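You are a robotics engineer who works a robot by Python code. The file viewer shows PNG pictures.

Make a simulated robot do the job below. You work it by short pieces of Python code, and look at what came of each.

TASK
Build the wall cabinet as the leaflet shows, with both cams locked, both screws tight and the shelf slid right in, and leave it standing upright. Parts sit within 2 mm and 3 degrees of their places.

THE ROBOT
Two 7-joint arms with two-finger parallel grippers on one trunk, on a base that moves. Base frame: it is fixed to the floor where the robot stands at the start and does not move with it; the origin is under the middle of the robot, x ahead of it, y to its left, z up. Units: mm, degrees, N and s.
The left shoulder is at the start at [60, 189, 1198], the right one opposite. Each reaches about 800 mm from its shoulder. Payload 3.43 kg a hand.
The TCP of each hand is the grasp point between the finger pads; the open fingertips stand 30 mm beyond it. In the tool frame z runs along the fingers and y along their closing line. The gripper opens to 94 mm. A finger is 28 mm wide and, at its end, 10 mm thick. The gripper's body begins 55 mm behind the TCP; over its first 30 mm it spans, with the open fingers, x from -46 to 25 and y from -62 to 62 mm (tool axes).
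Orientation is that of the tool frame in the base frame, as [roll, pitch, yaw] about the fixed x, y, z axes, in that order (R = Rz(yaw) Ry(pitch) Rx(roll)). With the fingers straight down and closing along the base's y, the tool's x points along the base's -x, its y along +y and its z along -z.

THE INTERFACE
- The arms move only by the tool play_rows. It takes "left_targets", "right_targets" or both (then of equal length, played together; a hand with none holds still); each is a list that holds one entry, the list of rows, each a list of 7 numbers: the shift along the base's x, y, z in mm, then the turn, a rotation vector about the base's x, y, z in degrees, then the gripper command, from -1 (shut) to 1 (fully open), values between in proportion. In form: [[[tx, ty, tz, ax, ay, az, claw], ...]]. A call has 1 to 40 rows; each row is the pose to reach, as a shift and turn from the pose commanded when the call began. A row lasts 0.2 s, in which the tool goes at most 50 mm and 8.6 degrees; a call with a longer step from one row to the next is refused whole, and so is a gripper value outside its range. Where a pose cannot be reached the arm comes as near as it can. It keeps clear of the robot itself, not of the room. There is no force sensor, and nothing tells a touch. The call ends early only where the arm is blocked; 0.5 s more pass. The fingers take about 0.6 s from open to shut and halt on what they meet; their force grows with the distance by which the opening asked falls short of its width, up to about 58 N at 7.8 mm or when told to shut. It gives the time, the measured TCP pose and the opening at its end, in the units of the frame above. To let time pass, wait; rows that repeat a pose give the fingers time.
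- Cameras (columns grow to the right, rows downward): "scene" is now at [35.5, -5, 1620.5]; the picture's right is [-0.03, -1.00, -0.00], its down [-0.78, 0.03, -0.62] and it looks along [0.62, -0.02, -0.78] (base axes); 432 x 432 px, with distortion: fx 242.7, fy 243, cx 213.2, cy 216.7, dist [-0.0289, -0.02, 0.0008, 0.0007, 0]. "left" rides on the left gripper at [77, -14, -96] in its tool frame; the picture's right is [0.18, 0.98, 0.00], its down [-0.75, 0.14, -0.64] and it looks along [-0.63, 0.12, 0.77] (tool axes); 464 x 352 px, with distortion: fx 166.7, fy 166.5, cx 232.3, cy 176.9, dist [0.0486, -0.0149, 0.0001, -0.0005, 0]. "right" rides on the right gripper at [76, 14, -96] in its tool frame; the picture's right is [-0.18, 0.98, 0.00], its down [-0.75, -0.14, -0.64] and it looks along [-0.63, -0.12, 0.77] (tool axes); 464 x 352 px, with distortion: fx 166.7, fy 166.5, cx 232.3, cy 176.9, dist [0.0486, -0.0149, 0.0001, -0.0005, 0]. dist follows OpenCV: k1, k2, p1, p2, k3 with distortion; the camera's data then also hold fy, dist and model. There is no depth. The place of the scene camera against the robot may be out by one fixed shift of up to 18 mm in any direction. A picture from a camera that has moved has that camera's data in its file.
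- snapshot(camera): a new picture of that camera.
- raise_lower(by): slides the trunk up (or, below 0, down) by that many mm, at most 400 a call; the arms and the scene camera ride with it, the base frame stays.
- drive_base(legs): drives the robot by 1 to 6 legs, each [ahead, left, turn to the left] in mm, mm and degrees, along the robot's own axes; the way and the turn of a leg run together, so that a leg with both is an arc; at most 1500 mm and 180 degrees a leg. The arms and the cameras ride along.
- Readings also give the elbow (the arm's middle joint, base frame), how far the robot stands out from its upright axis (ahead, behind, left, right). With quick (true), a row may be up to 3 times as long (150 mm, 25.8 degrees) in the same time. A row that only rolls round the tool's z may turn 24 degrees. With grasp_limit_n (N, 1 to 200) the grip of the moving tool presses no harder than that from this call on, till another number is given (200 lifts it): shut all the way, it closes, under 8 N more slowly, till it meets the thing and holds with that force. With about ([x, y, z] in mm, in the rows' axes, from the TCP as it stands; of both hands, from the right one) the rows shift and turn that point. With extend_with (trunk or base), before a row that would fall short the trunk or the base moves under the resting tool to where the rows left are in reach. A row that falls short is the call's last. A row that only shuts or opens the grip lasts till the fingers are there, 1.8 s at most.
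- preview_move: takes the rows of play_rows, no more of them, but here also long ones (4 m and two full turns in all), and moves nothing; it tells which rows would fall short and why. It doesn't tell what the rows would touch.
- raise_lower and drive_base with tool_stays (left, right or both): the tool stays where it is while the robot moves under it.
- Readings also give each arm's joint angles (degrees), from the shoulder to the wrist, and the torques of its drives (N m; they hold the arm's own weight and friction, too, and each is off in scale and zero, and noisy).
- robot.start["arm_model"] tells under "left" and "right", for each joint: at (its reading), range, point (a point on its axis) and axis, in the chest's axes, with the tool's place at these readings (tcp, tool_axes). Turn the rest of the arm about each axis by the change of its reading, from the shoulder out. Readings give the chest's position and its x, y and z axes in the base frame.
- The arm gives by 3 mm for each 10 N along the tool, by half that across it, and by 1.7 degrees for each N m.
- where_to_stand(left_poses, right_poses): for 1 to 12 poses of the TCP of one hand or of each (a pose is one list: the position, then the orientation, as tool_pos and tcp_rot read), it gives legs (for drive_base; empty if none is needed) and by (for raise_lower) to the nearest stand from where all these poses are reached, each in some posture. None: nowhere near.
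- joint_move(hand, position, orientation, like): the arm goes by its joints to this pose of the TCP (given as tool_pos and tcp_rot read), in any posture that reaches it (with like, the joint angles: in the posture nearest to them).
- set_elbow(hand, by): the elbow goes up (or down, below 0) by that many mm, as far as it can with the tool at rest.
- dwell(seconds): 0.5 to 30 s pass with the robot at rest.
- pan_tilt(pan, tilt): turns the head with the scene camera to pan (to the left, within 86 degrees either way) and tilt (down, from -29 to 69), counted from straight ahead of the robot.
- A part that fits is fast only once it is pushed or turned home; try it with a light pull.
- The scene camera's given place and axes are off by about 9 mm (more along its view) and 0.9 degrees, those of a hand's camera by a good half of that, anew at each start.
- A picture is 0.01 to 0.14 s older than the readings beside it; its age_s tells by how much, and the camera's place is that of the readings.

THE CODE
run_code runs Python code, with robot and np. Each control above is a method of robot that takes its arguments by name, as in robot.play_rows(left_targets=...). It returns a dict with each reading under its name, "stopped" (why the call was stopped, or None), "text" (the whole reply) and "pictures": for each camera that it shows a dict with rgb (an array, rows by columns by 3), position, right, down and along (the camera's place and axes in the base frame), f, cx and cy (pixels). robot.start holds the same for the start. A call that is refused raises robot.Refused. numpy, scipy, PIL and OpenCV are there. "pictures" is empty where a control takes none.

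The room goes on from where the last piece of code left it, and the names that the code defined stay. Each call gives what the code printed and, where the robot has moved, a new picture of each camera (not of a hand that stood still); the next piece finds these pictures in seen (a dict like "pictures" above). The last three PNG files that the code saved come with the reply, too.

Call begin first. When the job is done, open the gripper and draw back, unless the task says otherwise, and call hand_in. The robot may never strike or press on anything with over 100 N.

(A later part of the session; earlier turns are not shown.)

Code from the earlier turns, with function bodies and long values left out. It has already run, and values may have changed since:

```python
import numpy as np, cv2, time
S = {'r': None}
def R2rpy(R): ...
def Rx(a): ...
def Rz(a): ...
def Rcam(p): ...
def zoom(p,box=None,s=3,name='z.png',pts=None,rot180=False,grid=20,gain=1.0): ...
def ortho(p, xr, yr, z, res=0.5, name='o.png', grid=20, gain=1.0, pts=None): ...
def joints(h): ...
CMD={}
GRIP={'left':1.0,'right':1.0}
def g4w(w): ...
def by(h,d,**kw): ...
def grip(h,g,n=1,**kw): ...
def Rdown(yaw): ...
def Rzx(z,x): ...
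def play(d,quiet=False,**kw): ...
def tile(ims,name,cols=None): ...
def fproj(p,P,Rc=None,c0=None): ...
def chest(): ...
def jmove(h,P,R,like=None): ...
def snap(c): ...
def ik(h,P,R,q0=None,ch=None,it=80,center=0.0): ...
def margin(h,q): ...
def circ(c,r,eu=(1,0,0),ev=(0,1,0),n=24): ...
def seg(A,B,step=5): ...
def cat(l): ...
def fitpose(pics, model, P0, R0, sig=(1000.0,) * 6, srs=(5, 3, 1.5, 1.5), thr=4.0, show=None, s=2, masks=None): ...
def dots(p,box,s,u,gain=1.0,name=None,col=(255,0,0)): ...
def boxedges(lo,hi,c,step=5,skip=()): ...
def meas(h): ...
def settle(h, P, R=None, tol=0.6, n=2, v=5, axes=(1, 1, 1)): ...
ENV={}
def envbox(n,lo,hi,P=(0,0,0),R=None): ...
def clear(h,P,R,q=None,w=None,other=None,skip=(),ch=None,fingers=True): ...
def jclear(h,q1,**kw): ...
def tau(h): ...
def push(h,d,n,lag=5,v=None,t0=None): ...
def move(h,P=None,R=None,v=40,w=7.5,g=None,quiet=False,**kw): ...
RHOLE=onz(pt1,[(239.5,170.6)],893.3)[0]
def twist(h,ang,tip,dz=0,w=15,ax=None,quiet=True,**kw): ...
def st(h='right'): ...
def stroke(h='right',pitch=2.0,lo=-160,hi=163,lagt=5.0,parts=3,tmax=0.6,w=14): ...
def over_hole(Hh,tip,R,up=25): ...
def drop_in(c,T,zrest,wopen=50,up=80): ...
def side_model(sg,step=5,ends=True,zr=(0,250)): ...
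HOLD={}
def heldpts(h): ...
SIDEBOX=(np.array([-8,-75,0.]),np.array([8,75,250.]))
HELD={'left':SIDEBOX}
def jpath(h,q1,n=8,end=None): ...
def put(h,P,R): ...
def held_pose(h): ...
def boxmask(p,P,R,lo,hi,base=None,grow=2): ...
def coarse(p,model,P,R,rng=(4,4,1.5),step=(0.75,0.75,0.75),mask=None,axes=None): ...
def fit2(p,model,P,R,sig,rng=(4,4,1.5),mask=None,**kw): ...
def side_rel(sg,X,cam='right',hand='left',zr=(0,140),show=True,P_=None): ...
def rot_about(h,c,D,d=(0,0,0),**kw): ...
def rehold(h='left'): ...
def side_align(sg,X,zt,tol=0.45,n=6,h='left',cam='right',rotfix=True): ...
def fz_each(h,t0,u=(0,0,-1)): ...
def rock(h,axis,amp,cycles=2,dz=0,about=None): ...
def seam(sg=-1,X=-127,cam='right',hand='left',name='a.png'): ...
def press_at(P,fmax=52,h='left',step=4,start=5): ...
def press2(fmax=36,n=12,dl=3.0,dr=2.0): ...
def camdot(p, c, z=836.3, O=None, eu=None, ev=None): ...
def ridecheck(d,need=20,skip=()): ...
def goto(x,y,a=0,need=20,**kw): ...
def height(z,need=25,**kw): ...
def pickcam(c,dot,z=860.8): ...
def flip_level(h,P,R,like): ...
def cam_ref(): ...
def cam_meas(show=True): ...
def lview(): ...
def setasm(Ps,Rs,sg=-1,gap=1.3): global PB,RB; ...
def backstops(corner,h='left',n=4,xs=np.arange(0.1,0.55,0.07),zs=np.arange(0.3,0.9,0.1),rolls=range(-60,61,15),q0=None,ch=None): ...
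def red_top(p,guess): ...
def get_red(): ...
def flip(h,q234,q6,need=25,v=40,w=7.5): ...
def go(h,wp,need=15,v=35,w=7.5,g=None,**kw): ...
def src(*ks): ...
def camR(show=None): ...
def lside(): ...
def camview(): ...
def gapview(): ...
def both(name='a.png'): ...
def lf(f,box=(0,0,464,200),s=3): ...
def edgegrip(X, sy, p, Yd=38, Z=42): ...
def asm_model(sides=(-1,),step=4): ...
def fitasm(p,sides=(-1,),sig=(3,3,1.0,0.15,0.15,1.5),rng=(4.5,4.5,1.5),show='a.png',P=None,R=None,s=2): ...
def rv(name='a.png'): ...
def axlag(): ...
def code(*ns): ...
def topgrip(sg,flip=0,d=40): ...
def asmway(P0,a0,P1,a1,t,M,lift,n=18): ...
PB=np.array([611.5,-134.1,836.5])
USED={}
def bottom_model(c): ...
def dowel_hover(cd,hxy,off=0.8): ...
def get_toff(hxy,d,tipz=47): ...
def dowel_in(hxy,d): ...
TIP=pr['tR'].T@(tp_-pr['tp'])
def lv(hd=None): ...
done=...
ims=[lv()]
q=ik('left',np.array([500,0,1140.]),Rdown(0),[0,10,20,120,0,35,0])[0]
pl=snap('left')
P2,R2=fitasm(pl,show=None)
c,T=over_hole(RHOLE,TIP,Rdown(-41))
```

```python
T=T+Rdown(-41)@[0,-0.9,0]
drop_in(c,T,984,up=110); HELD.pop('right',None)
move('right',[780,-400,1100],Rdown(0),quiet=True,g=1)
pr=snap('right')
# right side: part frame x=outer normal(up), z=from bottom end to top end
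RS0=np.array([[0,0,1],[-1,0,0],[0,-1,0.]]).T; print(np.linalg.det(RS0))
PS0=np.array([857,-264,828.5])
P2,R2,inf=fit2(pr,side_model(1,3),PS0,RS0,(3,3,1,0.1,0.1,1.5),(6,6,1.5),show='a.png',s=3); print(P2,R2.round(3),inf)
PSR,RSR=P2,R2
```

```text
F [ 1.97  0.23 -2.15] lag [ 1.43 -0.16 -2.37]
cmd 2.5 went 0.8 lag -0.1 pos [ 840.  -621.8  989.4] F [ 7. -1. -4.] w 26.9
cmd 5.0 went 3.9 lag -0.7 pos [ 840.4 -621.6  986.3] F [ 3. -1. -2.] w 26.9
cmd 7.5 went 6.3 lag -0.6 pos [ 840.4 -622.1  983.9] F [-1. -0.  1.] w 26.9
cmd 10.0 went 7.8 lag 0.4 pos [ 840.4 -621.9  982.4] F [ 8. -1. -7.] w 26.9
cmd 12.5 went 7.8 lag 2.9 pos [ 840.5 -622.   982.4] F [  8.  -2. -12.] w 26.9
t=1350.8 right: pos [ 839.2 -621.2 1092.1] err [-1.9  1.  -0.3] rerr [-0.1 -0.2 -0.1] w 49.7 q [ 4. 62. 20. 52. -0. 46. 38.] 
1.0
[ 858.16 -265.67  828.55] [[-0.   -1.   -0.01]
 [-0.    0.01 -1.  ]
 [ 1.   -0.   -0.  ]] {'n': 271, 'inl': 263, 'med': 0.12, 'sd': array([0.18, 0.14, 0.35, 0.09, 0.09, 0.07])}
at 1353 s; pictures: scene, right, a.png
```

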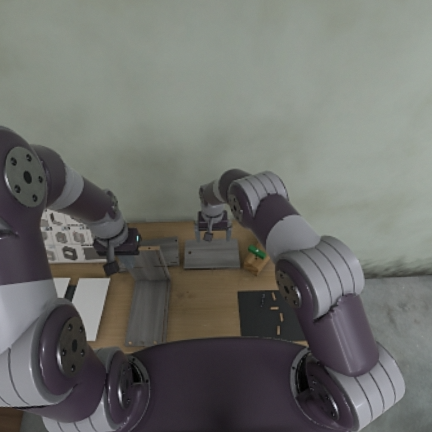

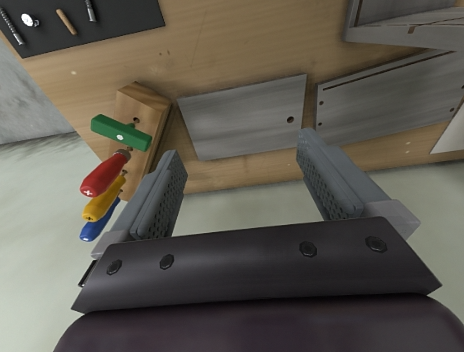

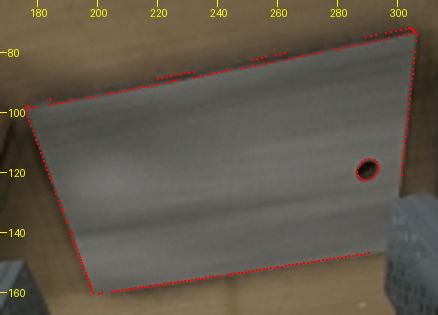

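```python
def top_model(up=True,step=4):
    # part frame: origin centre of the grooved face, z out of that face... X along, groove at +Y
    def m(c):
        l=boxedges((-135,-75,-16),(135,75,0),c,step=step)
        if c[2]>10:
            l+=[circ((X,Y,0),r,n=14) for X in(-127,127) for Y,r in((-50,4),(-5,3.5),(40,4))]+[seg((-122,63,0),(122,63,0),6),seg((-122,67,0),(122,67,0),6)]
        return cat(l)
    return m
PT,RT_,inf=fit2(pr,top_model(),np.array([865,-102,836.5]),Rz(95.8),(3,3,0.5,0.1,0.1,1.5),(6,6,1.5)); print(PT,R2rpy(RT_),inf)
ortho(pr,(660,1060),(-720,-180),836.5,0.5,'a.png',20,1.2)
def poly(c,a,L,W): return np.array(c)[:2]+np.array([[L,W],[-L,W],[-L,-W],[L,-W]])/2@Rz(a)[:2,:2].T
def pdist(A,B):
    best=-1e9
    for P,Q in((A,B),(B,A)):
        for i in range(len(P)):
            e=P[(i+1)%len(P)]-P[i]; n=np.array([e[1],-e[0]])/np.hypot(*e); best=max(best,((Q-P[i])@n).min())
    return best
OB={'top':poly(PT,R2rpy(RT_)[2],270,150),'asm':poly(PB,0,270,150),'mat':poly((577,-623),0,200,264),'block':poly(np.array([768.5,-547])+125*Rz(-41)[:2,0],-41,250,50)}
print(OB['block'].round())
from scipy.optimize import minimize
A_=np.linspace(0,-90,10)
def pathpts(x): return np.c_[np.r_[857,x[:10],512],np.r_[-390.7,x[10:],-350],np.r_[0,A_,-90]]
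def cl(x,n=5):
    W=pathpts(x); out=[]
    for a,b in zip(W[:-1],W[1:]):
        for f in np.linspace(0,1,n+1)[1:]:
            w=a+(b-a)*f; Q=poly(w,90+w[2],250,150); out.append(min(pdist(Q,o) for o in OB.values()))
    return np.array(out)
best=[]
for x0 in (np.r_[np.full(10,875.),np.full(10,-392.)],np.r_[np.linspace(760,680,10),np.linspace(-385,-350,10)]):
    s=minimize(lambda x:np.log(np.exp(-cl(x,2)/2).sum())*2+0.0015*(np.diff(x[:10])**2+np.diff(x[10:])**2).sum(),x0,method='L-BFGS-B',options=dict(maxiter=25,eps=0.3)); print(cl(s.x).min().round(1),pathpts(s.x).round().T); best.append(s.x)
```

```text
[ 866.94 -101.17  838.22] [ 0.02 -0.07 95.77] {'n': 267, 'inl': 250, 'med': 0.17, 'sd': array([0.16, 0.26, 0.36, 0.08, 0.09, 0.06])}
[[ 974. -692.]
 [ 785. -528.]
 [ 752. -566.]
 [ 941. -730.]]
24.9 [[ 857. 1037. 1026. 1011.  989.  963.  945.  935.  926.  908.  894.  512.]
 [-391. -432. -429. -431. -432. -429. -411. -395. -381. -377. -385. -350.]
 [   0.    0.  -10.  -20.  -30.  -40.  -50.  -60.  -70.  -80.  -90.  -90.]]
3.6 [[ 857.  778.  770.  749.  739.  735.  718.  707.  697.  689.  684.  512.]
 [-391. -381. -372. -370. -369. -360. -345. -349. -355. -355. -352. -350.]
 [   0.    0.  -10.  -20.  -30.  -40.  -50.  -60.  -70.  -80.  -90.  -90.]]
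at 1353 s; pictures: a.png
```

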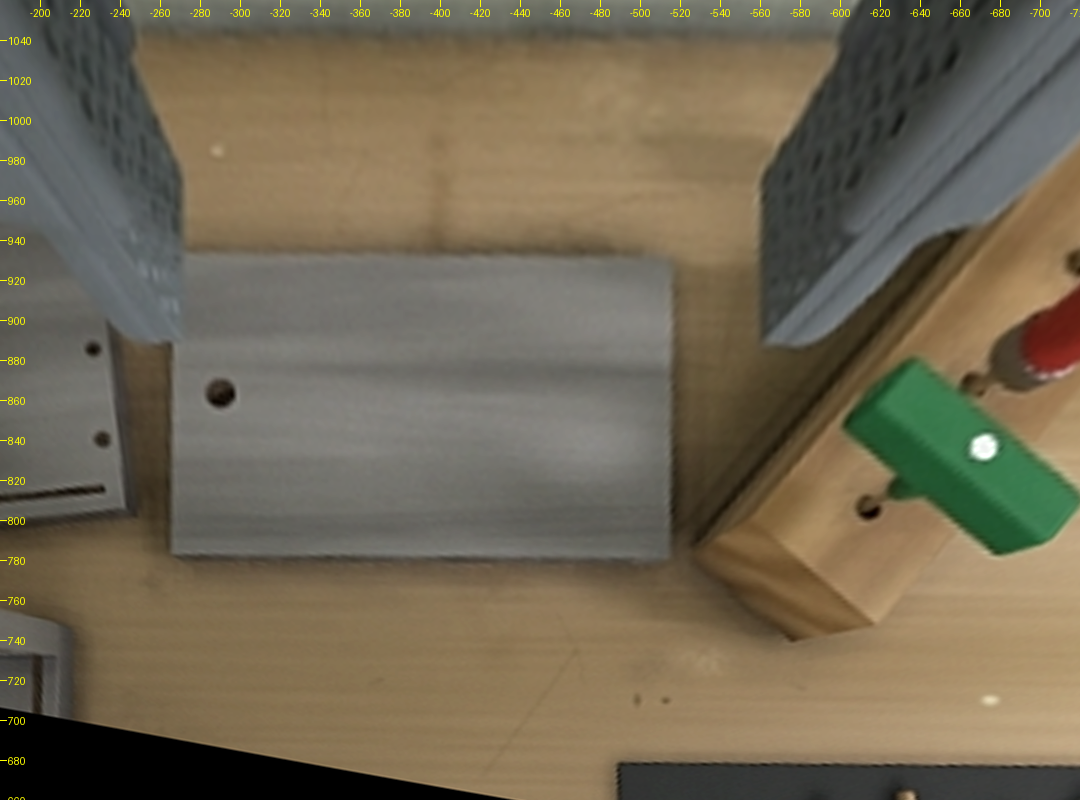

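```python
for b in ((265,-280,1230),(265,-280,1280),(280,-250,1250)):
    ch=(np.array(b,float),np.eye(3)); out=[]
    for P,yaw in (((857,-391),0),((890,-398),0),((890,-398),-45),((890,-398),-90),((860,-355),-90),((620,-352),-90)):
        q,a,e=ik('right',np.r_[P,865.],Rdown(yaw),[10,60,20,60,0,45,0],ch); out.append((round(margin('right',q)),round(a,1),clear('right',np.r_[P,865.],Rdown(yaw),q,94,False,('sideR','table'),ch)))
    print(b,out)
print(ENV['tools'],S['r']['stands out'])
```

```text
(265, -280, 1230) [(7, 0.0, (60.0, 'tools')), (1, 6.1, (53.0, 'tools')), (1, 7.0, (45.6, 'tools')), (1, 6.6, (60.0, 'tools')), (4, 0.0, (99.2, 'top')), (49, 0.0, (81.4, 'sL'))]
(265, -280, 1280) [(6, 0.0, (60.0, 'tools')), (1, 13.6, (53.0, 'tools')), (1, 13.6, (45.6, 'tools')), (1, 12.4, (60.0, 'tools')), (1, 0.0, (99.2, 'top')), (55, 0.0, (81.4, 'sL'))]
(280, -250, 1250) [(13, 0.0, (60.0, 'tools')), (1, 0.0, (53.0, 'tools')), (2, 0.0, (45.6, 'tools')), (2, 0.0, (60.0, 'tools')), (11, 0.0, (99.2, 'top')), (44, 0.0, (81.4, 'sL'))]
(array([ 735., -700.,  820.]), array([1010., -520., 1080.]), array([0., 0., 0.]), array([[1., 0., 0.],
       [0., 1., 0.],
       [0., 0., 1.]])) [577.0, 262.0, 274.0, 273.0]
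at 1353 s; pictures: none, as the robot has not moved
```

```python
move('left',chest()[0]+[300,330,-110],Rdown(20),quiet=True)
move('right',[790,-500,1230],Rdown(0),quiet=True)
goto(280,-260); height(1190)
cS=PSR+RSR@[0,0,125]; print(cS)
def press_on(h,P,R,f=20):
    move(h,np.array(P)+[0,0,28+25],R,quiet=True); move(h,np.array(P)+[0,0,28+4],R,v=10,quiet=True); t0=tau(h)
    push(h,[0,0,-3],7,lag=f*0.3-1,t0=t0)
def flatS(P,R,h='right',show='a.png',rng=(6,6,1.5),sig=(4,4,1,0.1,0.1,3)):
    p=snap(h); P2,R2,inf=fit2(p,side_model(1,3),P,R,sig,rng,show=show,s=2); c=P2+R2@[0,0,125]
    print('centre',c.round(1),'ang',round(np.degrees(np.arctan2(R2[0,2],-R2[1,2])),1),inf['inl'],inf['n'],inf['sd']); return P2,R2
off=np.array([-25,-25,8.]); press_on('right',cS+off,Rdown(0))
PSR,RSR=flatS(PSR,RSR,show='b.png')
by('right',[33,-7,0],v=5)
PSR,RSR=flatS(PSR+[31,-7,0],RSR)
```

```text
base [ 279.1 -257.3    0.6] None [] L [ 583.   74. 1286.] R [ 818. -353. 1229.]
chest [ 283. -258. 1190.] None [] L [ 584.   74. 1079.] R [ 818. -354. 1021.]
[ 857.23 -390.66  828.48]
cmd 3.0 went 1.5 lag -0.1 pos [ 832.3 -416.6  865.4] F [ 8.  4. -8.] w 93.9
cmd 6.0 went 1.5 lag 2.9 pos [ 832.4 -416.3  865.4] F [ 12.   3. -17.] w 93.9
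cmd 9.0 went 1.5 lag 5.9 pos [ 832.3 -416.3  865.4] F [ 10.   4. -23.] w 93.9
centre [ 856.3 -389.9  829.9] ang -0.4 204 224 [0.07 0.18 0.16 0.07 0.06 0.03]
t=1367.8 right: pos [ 863.9 -421.9  865.6] err [-1.3  0.8  6.1] rerr [-0.  -0.   0.1] w 93.7 q [-2. 65. 20. 50.  0. 45.  2.] 
centre [ 884.  -395.5  829.2] ang 0.1 209 223 [0.07 0.17 0.16 0.07 0.06 0.03]
at 1368 s; pictures: scene, right, left, b.png, a.png
```

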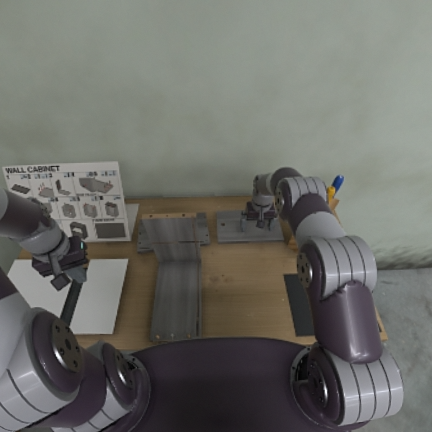

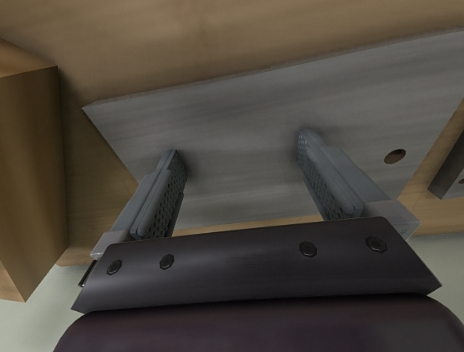

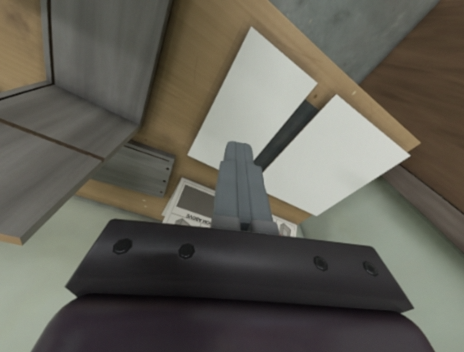

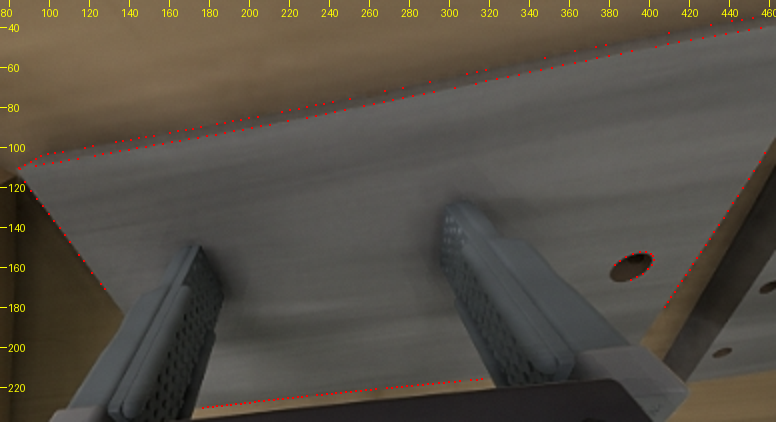

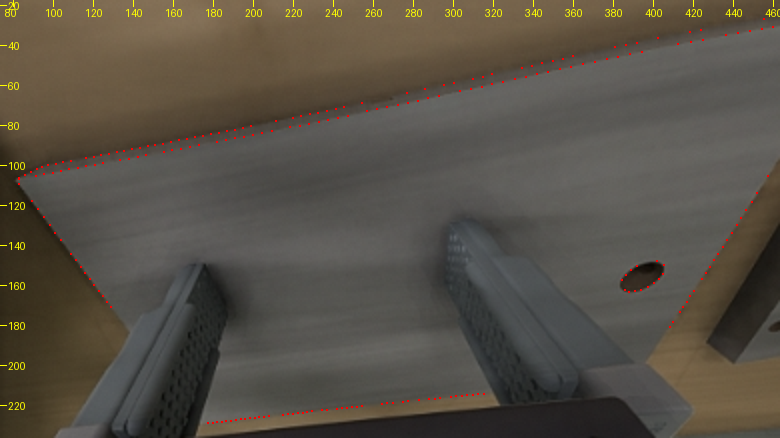

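```python
def track(p,model,P,R,piv,angs=(-2,0,2,4,6),rng=(6,6,0.75),sig=(4,4,0.7,0.1,0.1,3)):
    best=None
    for a in angs:
        D=Rz(a)
        try: o=fit2(p,model,piv+D@(P-piv),D@R,sig,rng)
        except Exception as e: continue
        if best is None or o[2]['inl']>best[2]['inl']: best=o
    return best
def yawof(D): return float(np.degrees(np.arctan2(D[1,0],D[0,0])))
def dragstep(h,model,P,R,cl_,c1,R1,v=6,w=2.5,angs=(-2,0,2,4)):
    c=P+R@cl_; D=Rz(yawof(R1@R.T)); P0,R0=meas(h); d=np.r_[(np.array(c1)[:2]-c[:2]),0]
    n=max(1,int(np.ceil(max(abs(yawof(D))/w,np.linalg.norm(d)/v)))); C,RC=CMD[h]; cc=np.r_[c[:2],C[2]]
    play({h:[(cc+d*k/n+Rz(yawof(D)*k/n)@(C-cc),Rz(yawof(D)*k/n)@RC,GRIP[h]) for k in range(1,n+1)]},True)
    p=snap(h); Dm=Rz(yawof(p['tR']@R0.T)); Pp=p['tp']+Dm@(P-P0); Pp[2]=P[2]
    P2,R2,inf=track(p,model,Pp,Dm@R,p['tp'],angs); c2=P2+R2@cl_; S['p']=p
    print('centre',c2.round(1),'miss',(c2[:2]-np.array(c1)[:2]).round(1),'ang miss',round(yawof(R2@R1.T),1),inf['inl'],inf['n'],'lag z',round(p['tp'][2]-CMD[h][0][2],1),'q',joints(h).round())
    return P2,R2,inf
def showfit(p,model,P,R,name='a.png',s=2):
    M=model(R.T@(p['position']-P))[0]@R.T+P; M=M[(M-p['position'])@Rcam(p)[:,2]>10]; return dots(p,(0,0,464,260),s,fproj(p,M),1.3,name)
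CS=np.array([0,0,125.]); mS=side_model(1,3)
for a in (0,-12,-27,-42):
    PSR,RSR,inf=dragstep('right',mS,PSR,RSR,CS,(890,-398),Rz(a)@RS0)
    c=PSR+RSR@CS; print('   clear',{k:round(pdist(poly(c,90+yawof(RSR@RS0.T),250,150),o)) for k,o in OB.items()})
    assert inf['inl']>0.6*inf['n'] and np.linalg.norm(c[:2]-[890,-398])<7
showfit(S['p'],mS,PSR,RSR)
```

```text
centre [ 890.9 -397.   829.8] miss [0.9 1. ] ang miss 0.1 224 233 lag z 6.0 q [-2. 67. 18. 48.  0. 47.  2.]
   clear {'top': 30, 'asm': 68, 'mat': 139, 'block': 25}
centre [ 889.6 -403.2  829.2] miss [-0.4 -5.2] ang miss 0.2 47 71 lag z 5.5 q [-2. 65. 20. 49. -0. 45. 15.]
   clear {'top': 26, 'asm': 103, 'mat': 114, 'block': 19}
centre [ 891.8 -394.6  831.1] miss [1.8 3.4] ang miss 4.0 34 52 lag z 5.9 q [-4. 65. 20. 50. -0. 45. 31.]
   clear {'top': 14, 'asm': 130, 'mat': 97, 'block': 40}
centre [ 896.  -403.7  831.8] miss [ 6.  -5.7] ang miss -1.8 19 30 lag z 6.2 q [-4. 64. 21. 52. -0. 44. 51.]
   clear {'top': 31, 'asm': 166, 'mat': 90, 'block': 38}
Traceback (most recent call last):
  File "code228", line 24, in <module>
    assert inf['inl']>0.6*inf['n'] and np.linalg.norm(c[:2]-[890,-398])<7
           ^^^^^^^^^^^^^^^^^^^^^^^^^^^^^^^^^^^^^^^^^^^^^^^^^^^^^^^^^^^^^^
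AssertionError
at 1374 s; pictures: scene, right
```

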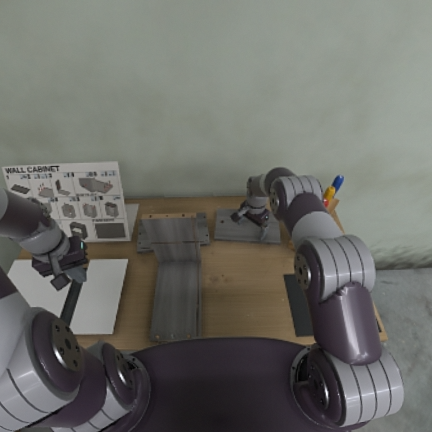

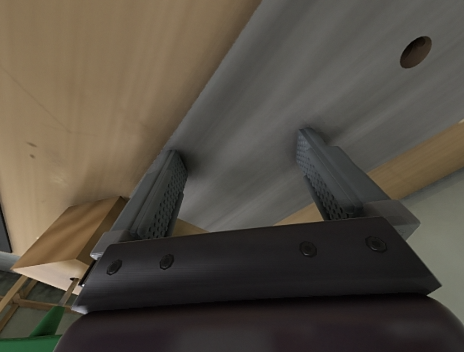

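```python
by('right',[0,0,20],v=5,quiet=True); move('right',[820,-400,1040],Rdown(0),quiet=True)
pr=snap('right'); ortho(pr,(660,1060),(-620,-180),836.5,0.5,'a.png',20,1.2)
```

```text
at 1377 s; pictures: scene, right, a.png
```

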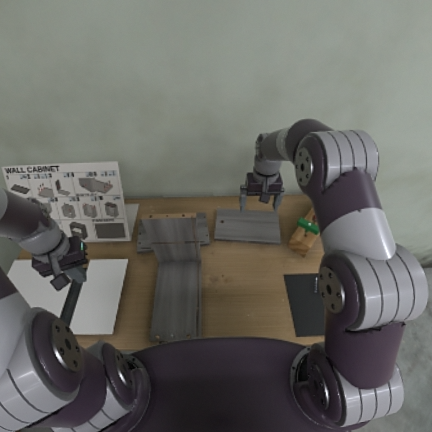

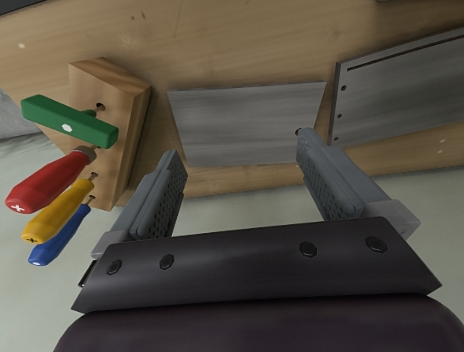

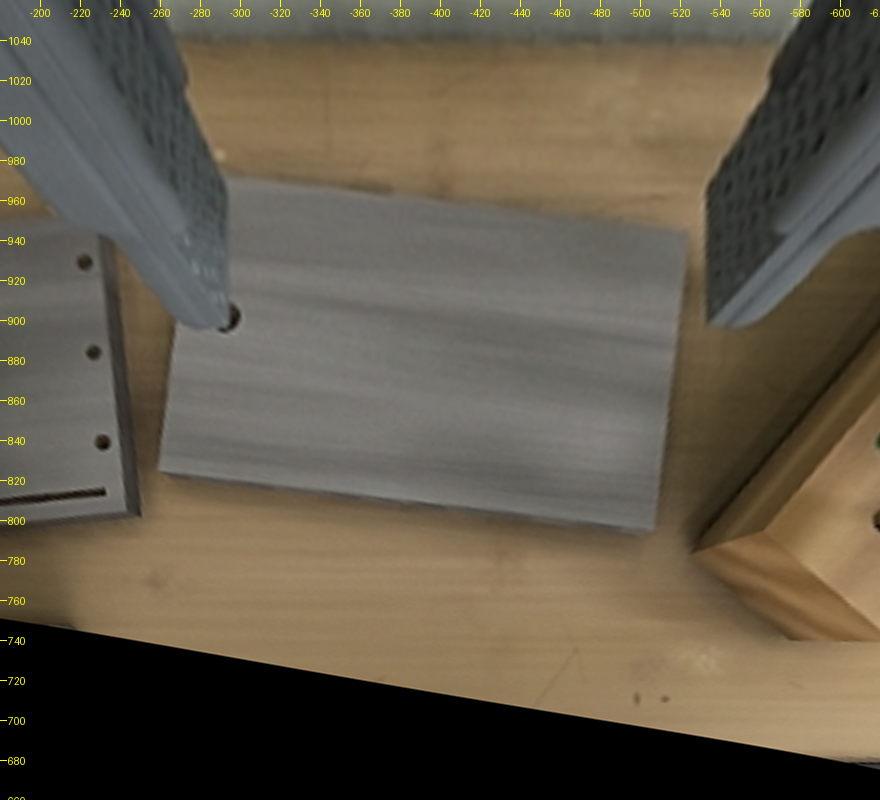

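```python
c=np.array([884,-392,828.5]); R_=Rz(-7)@RS0
PSR,RSR,inf=track(pr,mS,c-R_@CS,R_,c,(-1,0,1),rng=(6,6,1.5)); c=PSR+RSR@CS; a=yawof(RSR@RS0.T); print(c,a,inf)
W=[(c[0],c[1],a),(830,-387,-4.5),(770,-384,-1),(730,-372,0),(700,-356,0),(670,-351,0),(610,-350,0)]
for A,B in zip(W[:-1],W[1:]):
    print(B,min((round(pdist(poly(w,90+w[2],250,150),o)),k) for w in np.linspace(A,B,8) for k,o in OB.items()))
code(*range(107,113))
```

```text
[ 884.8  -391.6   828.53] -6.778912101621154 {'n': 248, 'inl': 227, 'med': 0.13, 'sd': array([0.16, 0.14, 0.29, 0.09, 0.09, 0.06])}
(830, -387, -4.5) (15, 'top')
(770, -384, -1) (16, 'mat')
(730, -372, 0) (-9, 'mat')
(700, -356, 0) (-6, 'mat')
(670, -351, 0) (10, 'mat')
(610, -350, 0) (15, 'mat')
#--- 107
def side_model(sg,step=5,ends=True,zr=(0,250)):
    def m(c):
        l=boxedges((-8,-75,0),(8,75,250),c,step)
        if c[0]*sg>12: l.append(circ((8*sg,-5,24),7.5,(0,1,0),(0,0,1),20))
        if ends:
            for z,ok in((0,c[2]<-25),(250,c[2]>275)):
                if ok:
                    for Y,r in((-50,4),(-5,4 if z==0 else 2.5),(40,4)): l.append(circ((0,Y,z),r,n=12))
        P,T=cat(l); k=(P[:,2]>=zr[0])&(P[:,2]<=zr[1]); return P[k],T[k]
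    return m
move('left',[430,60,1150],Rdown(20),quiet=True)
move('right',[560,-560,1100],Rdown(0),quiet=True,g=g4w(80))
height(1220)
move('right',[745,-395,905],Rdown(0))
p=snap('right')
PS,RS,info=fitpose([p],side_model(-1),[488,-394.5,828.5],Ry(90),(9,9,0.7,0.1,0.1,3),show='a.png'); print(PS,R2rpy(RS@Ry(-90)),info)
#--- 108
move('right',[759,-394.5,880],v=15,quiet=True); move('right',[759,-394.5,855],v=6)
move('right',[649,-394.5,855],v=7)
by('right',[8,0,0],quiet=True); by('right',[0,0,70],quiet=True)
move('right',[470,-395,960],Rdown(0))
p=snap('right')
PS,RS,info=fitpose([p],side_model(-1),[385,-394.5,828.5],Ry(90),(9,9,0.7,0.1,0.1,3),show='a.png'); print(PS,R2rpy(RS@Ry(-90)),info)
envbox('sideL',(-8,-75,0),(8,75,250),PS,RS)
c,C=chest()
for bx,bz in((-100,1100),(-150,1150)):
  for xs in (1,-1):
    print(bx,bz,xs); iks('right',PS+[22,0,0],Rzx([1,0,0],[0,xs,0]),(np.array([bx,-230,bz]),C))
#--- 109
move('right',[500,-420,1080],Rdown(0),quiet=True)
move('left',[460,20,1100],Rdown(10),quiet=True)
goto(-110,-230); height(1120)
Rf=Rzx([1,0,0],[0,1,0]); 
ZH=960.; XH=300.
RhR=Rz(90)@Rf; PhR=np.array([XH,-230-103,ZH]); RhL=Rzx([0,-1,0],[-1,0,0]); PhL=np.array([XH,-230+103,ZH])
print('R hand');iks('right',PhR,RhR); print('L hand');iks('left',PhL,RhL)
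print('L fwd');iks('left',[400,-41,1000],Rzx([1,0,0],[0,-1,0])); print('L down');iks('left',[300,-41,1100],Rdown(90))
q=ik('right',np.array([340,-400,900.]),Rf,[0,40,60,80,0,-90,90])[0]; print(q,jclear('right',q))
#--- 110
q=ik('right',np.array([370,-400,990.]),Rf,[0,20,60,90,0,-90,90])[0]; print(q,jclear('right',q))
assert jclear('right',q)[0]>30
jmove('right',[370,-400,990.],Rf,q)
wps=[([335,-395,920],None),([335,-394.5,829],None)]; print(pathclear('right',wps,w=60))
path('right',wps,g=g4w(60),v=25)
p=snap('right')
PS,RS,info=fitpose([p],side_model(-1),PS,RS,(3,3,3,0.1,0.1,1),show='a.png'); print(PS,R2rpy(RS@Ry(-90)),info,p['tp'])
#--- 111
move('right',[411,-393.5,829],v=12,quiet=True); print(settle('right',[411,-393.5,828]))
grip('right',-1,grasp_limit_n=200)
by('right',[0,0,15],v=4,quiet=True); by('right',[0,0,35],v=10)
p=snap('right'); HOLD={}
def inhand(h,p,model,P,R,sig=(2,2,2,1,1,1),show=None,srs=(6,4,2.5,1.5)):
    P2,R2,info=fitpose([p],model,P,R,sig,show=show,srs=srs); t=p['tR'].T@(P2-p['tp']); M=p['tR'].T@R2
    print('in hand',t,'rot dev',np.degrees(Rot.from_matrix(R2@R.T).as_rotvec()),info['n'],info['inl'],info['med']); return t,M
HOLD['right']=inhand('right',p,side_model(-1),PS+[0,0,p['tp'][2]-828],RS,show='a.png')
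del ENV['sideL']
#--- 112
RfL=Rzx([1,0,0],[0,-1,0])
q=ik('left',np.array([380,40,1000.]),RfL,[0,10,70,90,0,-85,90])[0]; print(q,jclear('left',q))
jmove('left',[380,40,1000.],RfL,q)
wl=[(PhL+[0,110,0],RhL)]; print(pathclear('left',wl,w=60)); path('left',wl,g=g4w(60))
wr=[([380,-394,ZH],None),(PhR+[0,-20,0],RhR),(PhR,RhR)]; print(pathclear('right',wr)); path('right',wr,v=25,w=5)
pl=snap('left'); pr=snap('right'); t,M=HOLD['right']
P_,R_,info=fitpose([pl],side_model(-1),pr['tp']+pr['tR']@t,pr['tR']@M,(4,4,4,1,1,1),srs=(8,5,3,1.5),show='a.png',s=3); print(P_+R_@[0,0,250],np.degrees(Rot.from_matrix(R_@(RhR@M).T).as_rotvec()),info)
at 1377 s; pictures: none, as the robot has not moved
```

```python
xs=np.arange(880,599,-20); ys=np.arange(-400,-339,2); As=np.arange(-20,5,2)
C=np.array([[[min(pdist(poly((x,y),90+a,250,150),o) for o in OB.values()) for a in As] for y in ys] for x in xs])
for i,x in enumerate(xs):
    j,k=np.unravel_index(C[i].argmax(),C[i].shape); print(x,ys[j],As[k],C[i,j,k].round(1),'| at -8:',ys[C[i,:,6].argmax()],C[i,:,6].max().round(1),'| at -12:',ys[C[i,:,4].argmax()],C[i,:,4].max().round(1))
```

```text
880 -390 4 25.2 | at -8: -396 19.1 | at -12: -400 20.1
860 -390 -4 17.8 | at -8: -394 17.0 | at -12: -398 17.7
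840 -390 -6 17.6 | at -8: -392 17.5 | at -12: -396 15.7
820 -388 -6 17.7 | at -8: -390 16.7 | at -12: -390 15.8
800 -386 -4 17.8 | at -8: -386 17.4 | at -12: -386 16.1
780 -384 -4 17.4 | at -8: -388 11.3 | at -12: -376 8.9
760 -388 4 15.0 | at -8: -370 6.4 | at -12: -370 8.7
740 -366 -20 13.1 | at -8: -366 5.9 | at -12: -366 9.0
720 -350 2 13.2 | at -8: -364 6.7 | at -12: -362 9.2
700 -350 0 15.5 | at -8: -356 11.9 | at -12: -358 9.5
680 -350 0 15.5 | at -8: -354 10.3 | at -12: -356 7.7
660 -350 0 15.5 | at -8: -352 8.3 | at -12: -354 5.5
640 -350 0 15.5 | at -8: -352 7.5 | at -12: -352 3.3
620 -350 0 15.5 | at -8: -350 6.3 | at -12: -350 2.7
600 -350 0 15.5 | at -8: -350 6.3 | at -12: -350 2.7
at 1377 s; pictures: none, as the robot has not moved
```

```python
press_on('right',c+[-15,0,8],Rdown(-7),f=22)
PSR,RSR=flatS(PSR,RSR,show=None)
def slide(W,angs=(-4,-2,0,2,4)):
    global PSR,RSR
    for x,y,a in W:
        P_,R_,inf=dragstep('right',mS,PSR,RSR,CS,(x,y),Rz(a)@RS0,v=5,angs=angs)
        assert inf['inl']>120; PSR,RSR=P_,R_
        c=PSR+RSR@CS; cl_={k:round(pdist(poly(c,90+yawof(RSR@RS0.T),250,150),o)) for k,o in OB.items()}; print('   clear',cl_)
        assert min(cl_.values())>2
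try: slide([(860,-396,-9),(830,-393,-10),(800,-386,-11),(780,-377,-12),(760,-370,-13),(740,-366,-13)])
finally: showfit(S['p'],mS,PSR,RSR)
```

```text
cmd 3.0 went 0.3 lag -0.0 pos [ 870.1 -391.5  865.5] F [10.  2. -9.] w 93.7
cmd 6.0 went 0.3 lag 3.0 pos [ 870.1 -391.4  865.5] F [ 14.   0. -15.] w 94.1
cmd 9.0 went 0.4 lag 5.9 pos [ 870.2 -391.4  865.5] F [ 18.   1. -23.] w 94.1
centre [ 884.9 -390.9  829.9] ang -6.9 236 251 [0.06 0.17 0.2  0.08 0.05 0.02]
centre [ 867.3 -394.6  829.8] miss [7.3 1.4] ang miss 0.5 174 196 lag z 6.0 q [-5. 61. 23. 54. -0. 41. 15.]
   clear {'top': 17, 'asm': 70, 'mat': 98, 'block': 19}
centre [ 835.  -392.6  829.9] miss [5.  0.4] ang miss 0.6 141 170 lag z 6.1 q [-6. 52. 29. 64. -0. 34. 17.]
   clear {'top': 18, 'asm': 48, 'mat': 64, 'block': 17}
centre [ 802.6 -385.7  829.2] miss [2.6 0.3] ang miss 1.4 131 189 lag z 5.3 q [-7. 46. 34. 71. -0. 28. 20.]
   clear {'top': 16, 'asm': 40, 'mat': 31, 'block': 18}
centre [ 783.4 -379.2  830.3] miss [ 3.4 -2.2] ang miss 0.3 190 200 lag z 6.5 q [-9. 42. 37. 76. -0. 24. 24.]
   clear {'top': 13, 'asm': 32, 'mat': 8, 'block': 21}
centre [ 762.9 -370.1  829.9] miss [ 2.9 -0.1] ang miss 1.6 95 138 lag z 6.2 q [-11.  39.  39.  80.  -0.  21.  28.]
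Traceback (most recent call last):
  File "code232", line 10, in <module>
    try: slide([(860,-396,-9),(830,-393,-10),(800,-386,-11),(780,-377,-12),(760,-370,-13),(740,-366,-13)])
         ~~~~~^^^^^^^^^^^^^^^^^^^^^^^^^^^^^^^^^^^^^^^^^^^^^^^^^^^^^^^^^^^^^^^^^^^^^^^^^^^^^^^^^^^^^^^^^^^^
  File "code232", line 7, in slide
    assert inf['inl']>120; PSR,RSR=P_,R_
           ^^^^^^^^^^^^^^
AssertionError
at 1389 s; pictures: scene, right, a.png
```

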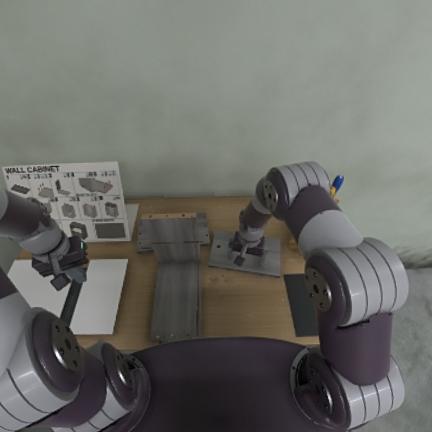

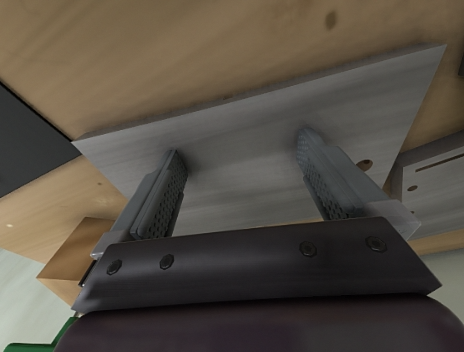

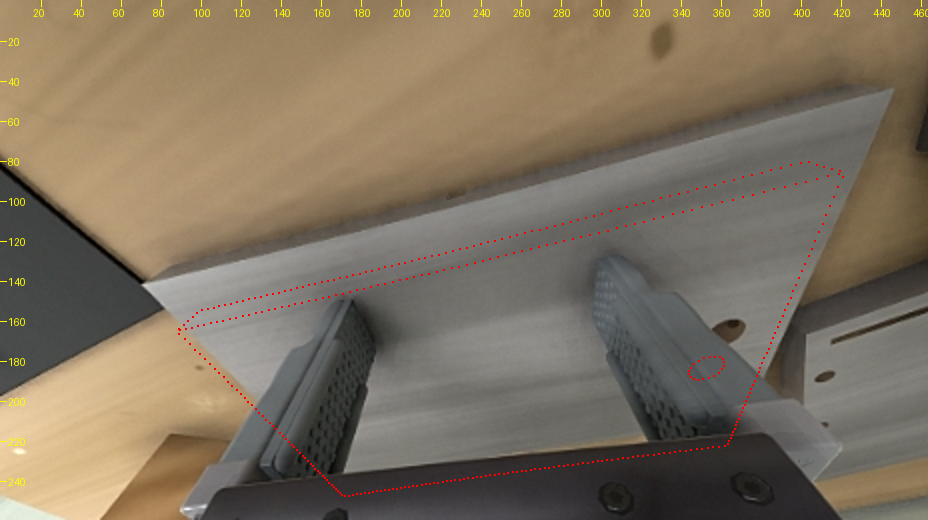

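```python
def track(p,model,P,R,piv,angs=(-2,0,2,4,6),rng=(6,6,0.75),sig=(4,4,1.5,0.3,0.3,3)):
    best=None
    for a in angs:
        D=Rz(a)
        try: o=fit2(p,model,piv+D@(P-piv),D@R,sig,rng)
        except Exception as e: continue
        if best is None or o[2]['inl']>best[2]['inl']: best=o
    o=fitpose([p],model,best[0],best[1],sig,srs=(3,2,1.5))
    o=o if o[2]['inl']>=best[2]['inl'] else best
    return o[0],Rz(yawof(o[1]@R.T))@R,o[2]
c=np.array([762.9,-370.1,829.5]); R_=Rz(-11.4)@RS0; p=snap('right')
PSR,RSR,inf=track(p,mS,c-R_@CS,R_,c,(-1,0,1)); print(PSR+RSR@CS,yawof(RSR@RS0.T),inf); showfit(p,mS,PSR,RSR,'b.png')
assert inf['inl']>110
try: slide([(740,-365,-13),(720,-361,-12),(700,-357,-8),(675,-353,-4),(645,-351,-1),(615,-350,0)])
finally: showfit(S['p'],mS,PSR,RSR)
```

```text
[ 763.53 -370.83  829.83] -11.898085194404938 {'n': 191, 'inl': 171, 'med': 0.11, 'sd': array([0.27, 0.43, 0.56, 0.25, 0.11, 0.07])}
centre [ 743.7 -363.9  828.7] miss [3.7 1.1] ang miss 0.3 177 196 lag z 5.0 q [-13.  36.  42.  84.  -0.  18.  30.]
   clear {'top': 7, 'asm': 16, 'mat': 14, 'block': 26}
centre [ 723.4 -361.7  829.4] miss [ 3.4 -0.7] ang miss -0.1 178 197 lag z 5.9 q [-14.  33.  44.  88.  -0.  14.  31.]
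   clear {'top': 8, 'asm': 14, 'mat': 11, 'block': 29}
centre [ 703.  -358.5  829.3] miss [ 3.  -1.5] ang miss -2.0 178 195 lag z 6.0 q [-16.  30.  46.  92.  -1.  11.  29.]
   clear {'top': 8, 'asm': 13, 'mat': 10, 'block': 44}
centre [ 680.  -354.7  829.5] miss [ 5.  -1.7] ang miss -2.3 191 198 lag z 5.6 q [-17.  27.  49.  97.  -0.   7.  24.]
   clear {'top': 37, 'asm': 13, 'mat': 11, 'block': 60}
centre [ 650.1 -353.1  829.8] miss [ 5.1 -2.1] ang miss -2.3 194 197 lag z 6.0 q [-19.  18.  60.  97.   0.   4.  21.]
   clear {'top': 72, 'asm': 15, 'mat': 11, 'block': 81}
centre [ 620.3 -349.6  829.9] miss [5.3 0.4] ang miss -0.6 187 188 lag z 6.1 q [-22.   5.  75.  95.  -1.   5.  22.]
   clear {'top': 107, 'asm': 14, 'mat': 16, 'block': 103}
at 1399 s; pictures: scene, right, b.png, a.png
```

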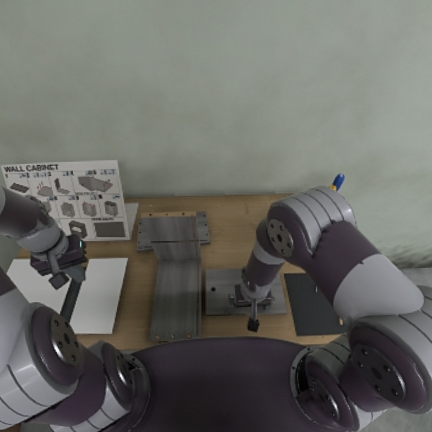

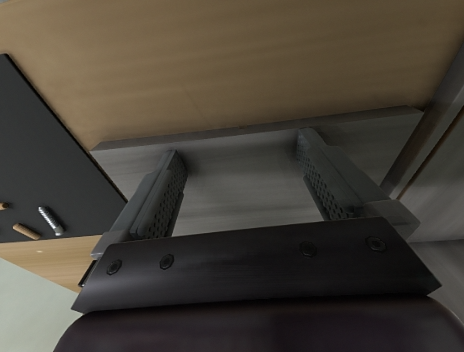

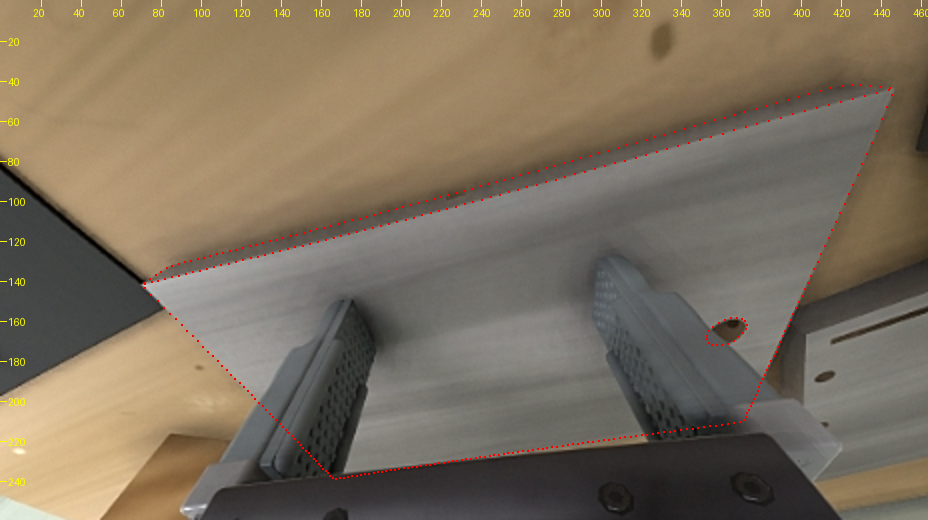

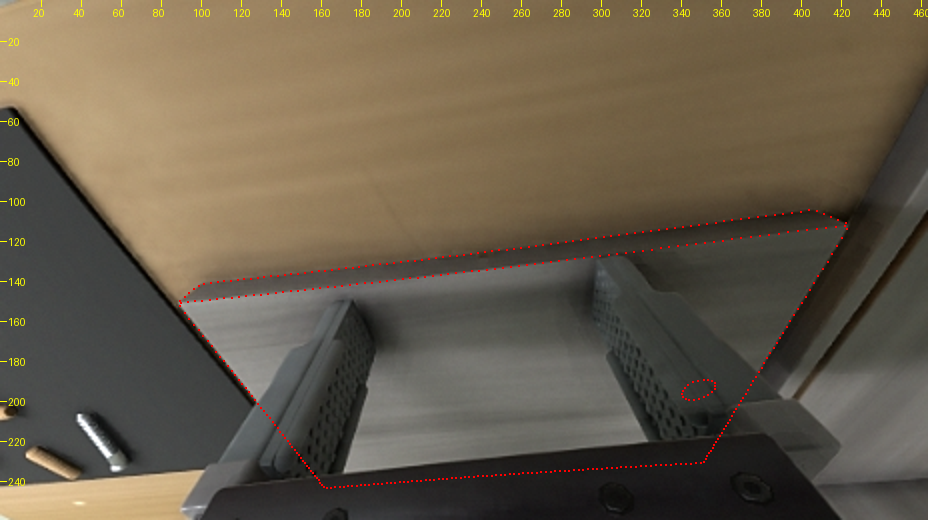

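```python
by('right',[0,0,20],v=5,quiet=True); by('right',[40,0,70],quiet=True)
envbox('sideR',(-8,-75,0),(8,75,250),PSR,RSR)
goto(150,-230)
move('right',[716,-350,905],Rdown(0),quiet=True,g=1)
p=snap('right'); PSR,RSR,inf=track(p,mS,PSR,RSR,PSR,(0,)); c=PSR+RSR@CS; print(c,yawof(RSR@RS0.T),inf['inl'],p['tp'])
xf=c[0]+75+14
move('right',[xf+7,c[1],880],v=15,quiet=True); move('right',[xf+7,c[1],855],v=6,quiet=True)
move('right',[xf-70,-350,855],v=7,quiet=True)
p=snap('right'); d=np.array([p['tp'][0]-xf,0,0]); PSR,RSR,inf=track(p,mS,PSR+d,RSR,c+d,(0,)); c=PSR+RSR@CS; print(c,yawof(RSR@RS0.T),inf['inl'],p['tp'])
assert abs(c[1]+350)<6
by('right',[479-c[0],0,0],v=7,quiet=True)
by('right',[8,0,0],quiet=True); by('right',[0,0,70],quiet=True); move('right',[500,-350,980],quiet=True)
p=snap('right'); d=np.array([479-c[0],0,0]); PSR,RSR,inf=track(p,mS,PSR+d,RSR,c+d,(0,)); c=PSR+RSR@CS; print(c,yawof(RSR@RS0.T),inf['inl']); showfit(p,mS,PSR,RSR)
envbox('sideR',(-8,-75,0),(8,75,250),PSR,RSR)
```

```text
base [ 157.2 -229.5    0.5] None [] L [ 460.  100. 1076.] R [ 476. -329.  948.]
[ 619.09 -350.34  828.51] -0.565078409207381 127 [ 712.83 -351.    905.25]
[ 546.81 -348.38  829.41] 0.1269390976460179 93 [ 635.76 -348.99  856.43]
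[ 479.54 -351.13  829.08] 0.17136671291491096 198
at 1415 s; pictures: scene, right, left, a.png
```

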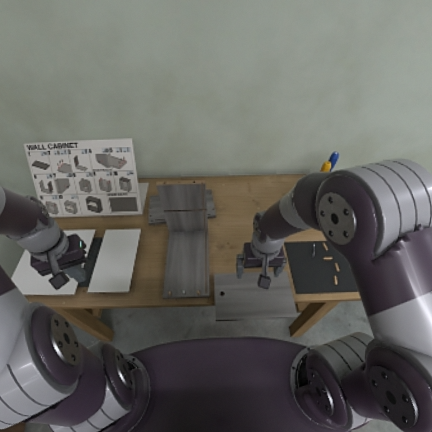

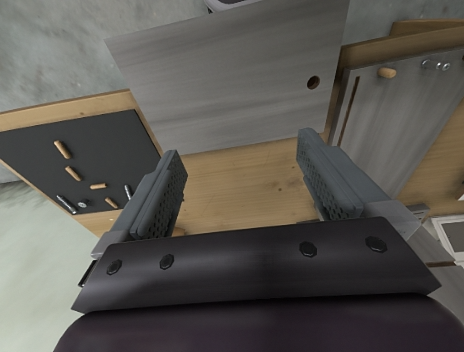

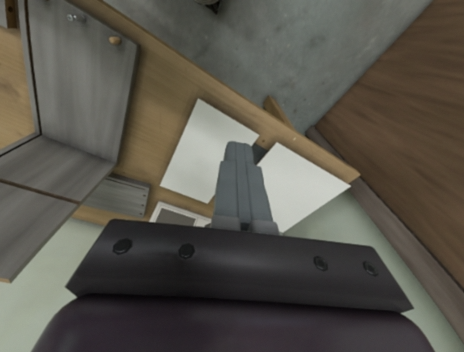

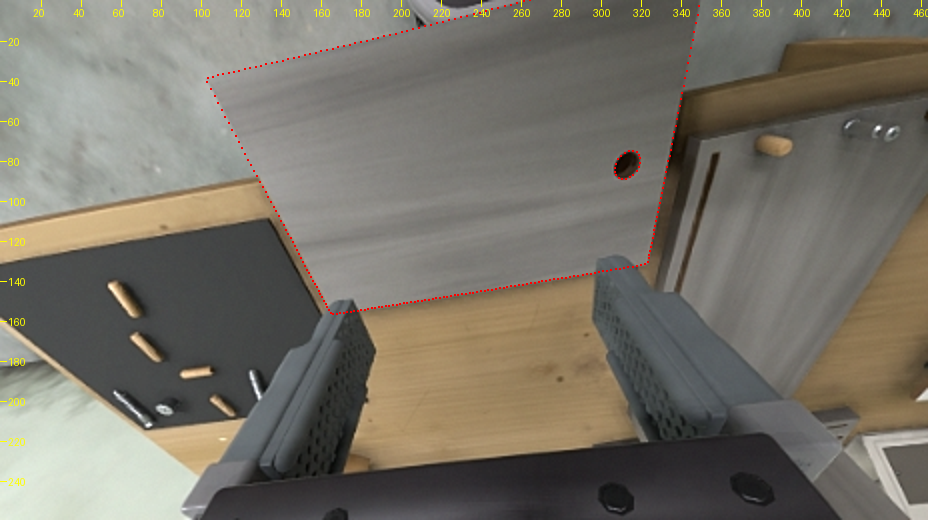

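```python
move('right',[520,-400,1100],Rdown(0),quiet=True); move('left',[500,40,1130],Rdown(10),quiet=True)
goto(-110,-200); height(1120)
Rf=Rzx([1,0,0],[0,1,0])
move('right',[300,-390,1010],Rdown(0),quiet=True)
flip('right',[12,54,112],-64)
go('right',[([335,-351,920],Rf),([345,-351,829],Rf)],w=7.5,g=g4w(60),v=25)
p=snap('right'); P_,R_,inf=fit2(p,mS,PSR,RSR,(3,3,3,0.2,0.2,1),(4.5,4.5,4.5)); print(P_+R_@CS,inf,p['tp']); showfit(p,mS,P_,R_)
```

```text
base [-108.2 -199.2    0.2] None [] L [ 234.   71. 1132.] R [ 250. -372. 1101.]
chest [-111. -200. 1120.] None [] L [ 231.   71. 1060.] R [ 249. -372. 1029.]
(71.3, 'sideR') every row is in reach
t=1426.1 right: pos [ 372.2 -388.3  955.4] err [-1.2  0.6 -0.3] rerr [ 0.3 -0.1 -0.1] w 94.2 q [ -0.   1.  67. 104.   1. -59.  -0.] 
(33.6, 'sideR') margin 8 [ -11.   45.   85.   61.   12. -101.   92.] 
t=1430.0 right: pos [ 345.9 -351.4  825.6] err [ 0.9 -0.4 -3.4] rerr [ 0.1 -0.1 -0.2] w 60.2 q [ -11.   46.   84.   62.   12. -102.   92.] 
[ 476.9  -348.79  827.37] {'n': 133, 'inl': 131, 'med': 0.11, 'sd': array([1.29, 1.51, 0.28, 0.05, 0.2 , 0.54])} [ 345.98 -351.1   826.07]
at 1430 s; pictures: scene, right, left, a.png
```

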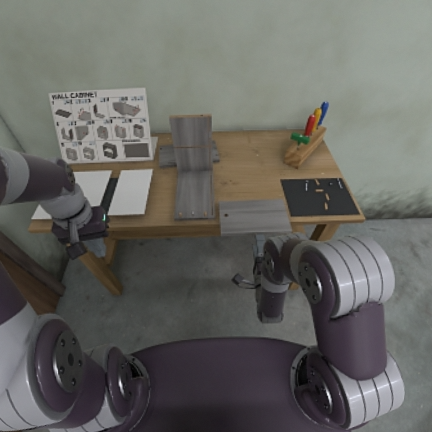

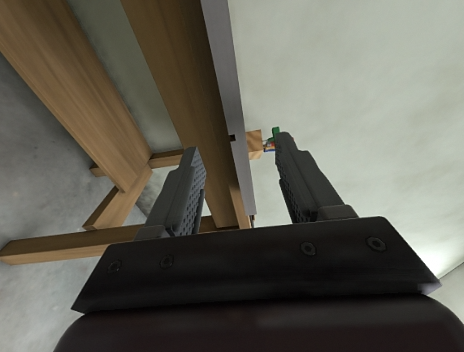

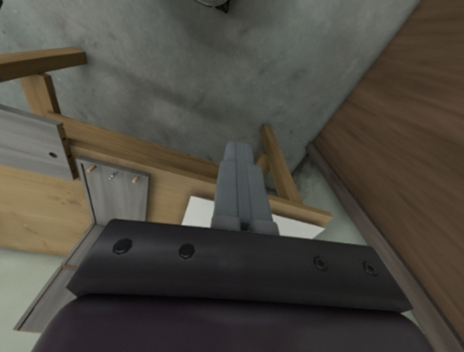

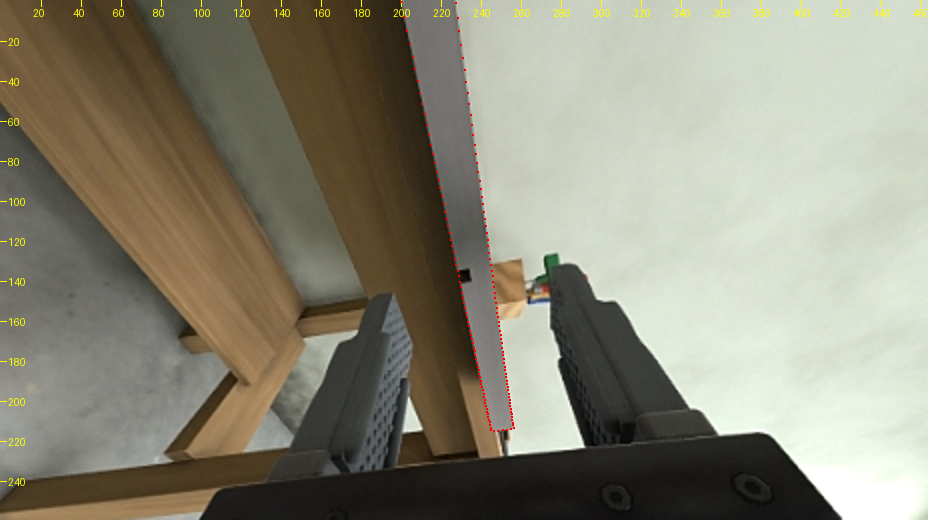

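```python
move('right',[419.5,-351,830.5],v=12,quiet=True); print(settle('right',[419.5,-351,827.6]))
grip('right',-1,grasp_limit_n=200)
p=snap('right'); PS_=PSR.copy(); PS_[2]=p['tp'][2]
HOLD['right']=(p['tR'].T@(PS_-p['tp']),p['tR'].T@RSR); print(HOLD['right'])
by('right',[0,0,15],v=4,quiet=True); by('right',[0,0,50],v=10)
ENV.pop('sideR'); HELD['right']=SIDEBOX
go('right',[([325,-351,1000],None)],v=20)
Ru=Rx(-90)@Rf
go('right',[(None,Ru)],w=5)
pl=snap('left'); P_,R_=held_pose('right'); P2,R2,inf=fit2(pl,mS,P_,R_,(3,3,3,1,1,1),(4.5,4.5,4.5)); print(P_,P2,R2rpy(R2),inf); showfit(pl,mS,P2,R2)
```

```text
[ 0.1  -0.08 -0.51]
t=1433.4 right: pos [ 419.3 -350.1  828.7] err [-0.7  1.2  0.6] rerr [ 0.1  0.2 -0.2] w 20.3 q [ -8.  50.  75.  56.   8. -90.  90.] 
(array([124.22,   0.15,  59.22]), array([[ 0.  , -0.01, -1.  ],
       [ 1.  , -0.  ,  0.  ],
       [-0.  , -1.  ,  0.01]]))
t=1436.1 right: pos [ 420.2 -350.7  891.7] err [ 0.3  0.6 -1.4] rerr [-0.   0.3  0. ] w 20.3 q [ -8.  33.  78.  68.   8. -88.  90.] 
(51.9, 'pins') margin 12 [-12.  -3.  82. 104.  12. -94.  91.] 
t=1438.1 right: pos [ 326.9 -351.   999.8] err [ 1.9 -0.  -0.2] rerr [0.  0.2 0. ] w 20.3 q [-12.  -2.  81. 105.  13. -93.  91.] 
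(54.7, 'table') margin 14 [-12.   2.  77. 107.  12. -96.   1.] 
t=1442.0 right: pos [ 325.4 -351.3  998.5] err [ 0.4 -0.3 -1.5] rerr [-0.   0.1 -0. ] w 20.3 q [-12.   2.  77. 107.  13. -96.   1.] 
[ 384.58 -351.4   874.03] [ 390.34 -348.12  870.2 ] [ 0.15 -0.53 89.85] {'n': 11, 'inl': 9, 'med': 0.12, 'sd': array([1.53, 2.69, 2.8 , 0.8 , 0.74, 0.82])}
at 1442 s; pictures: scene, right, a.png
```

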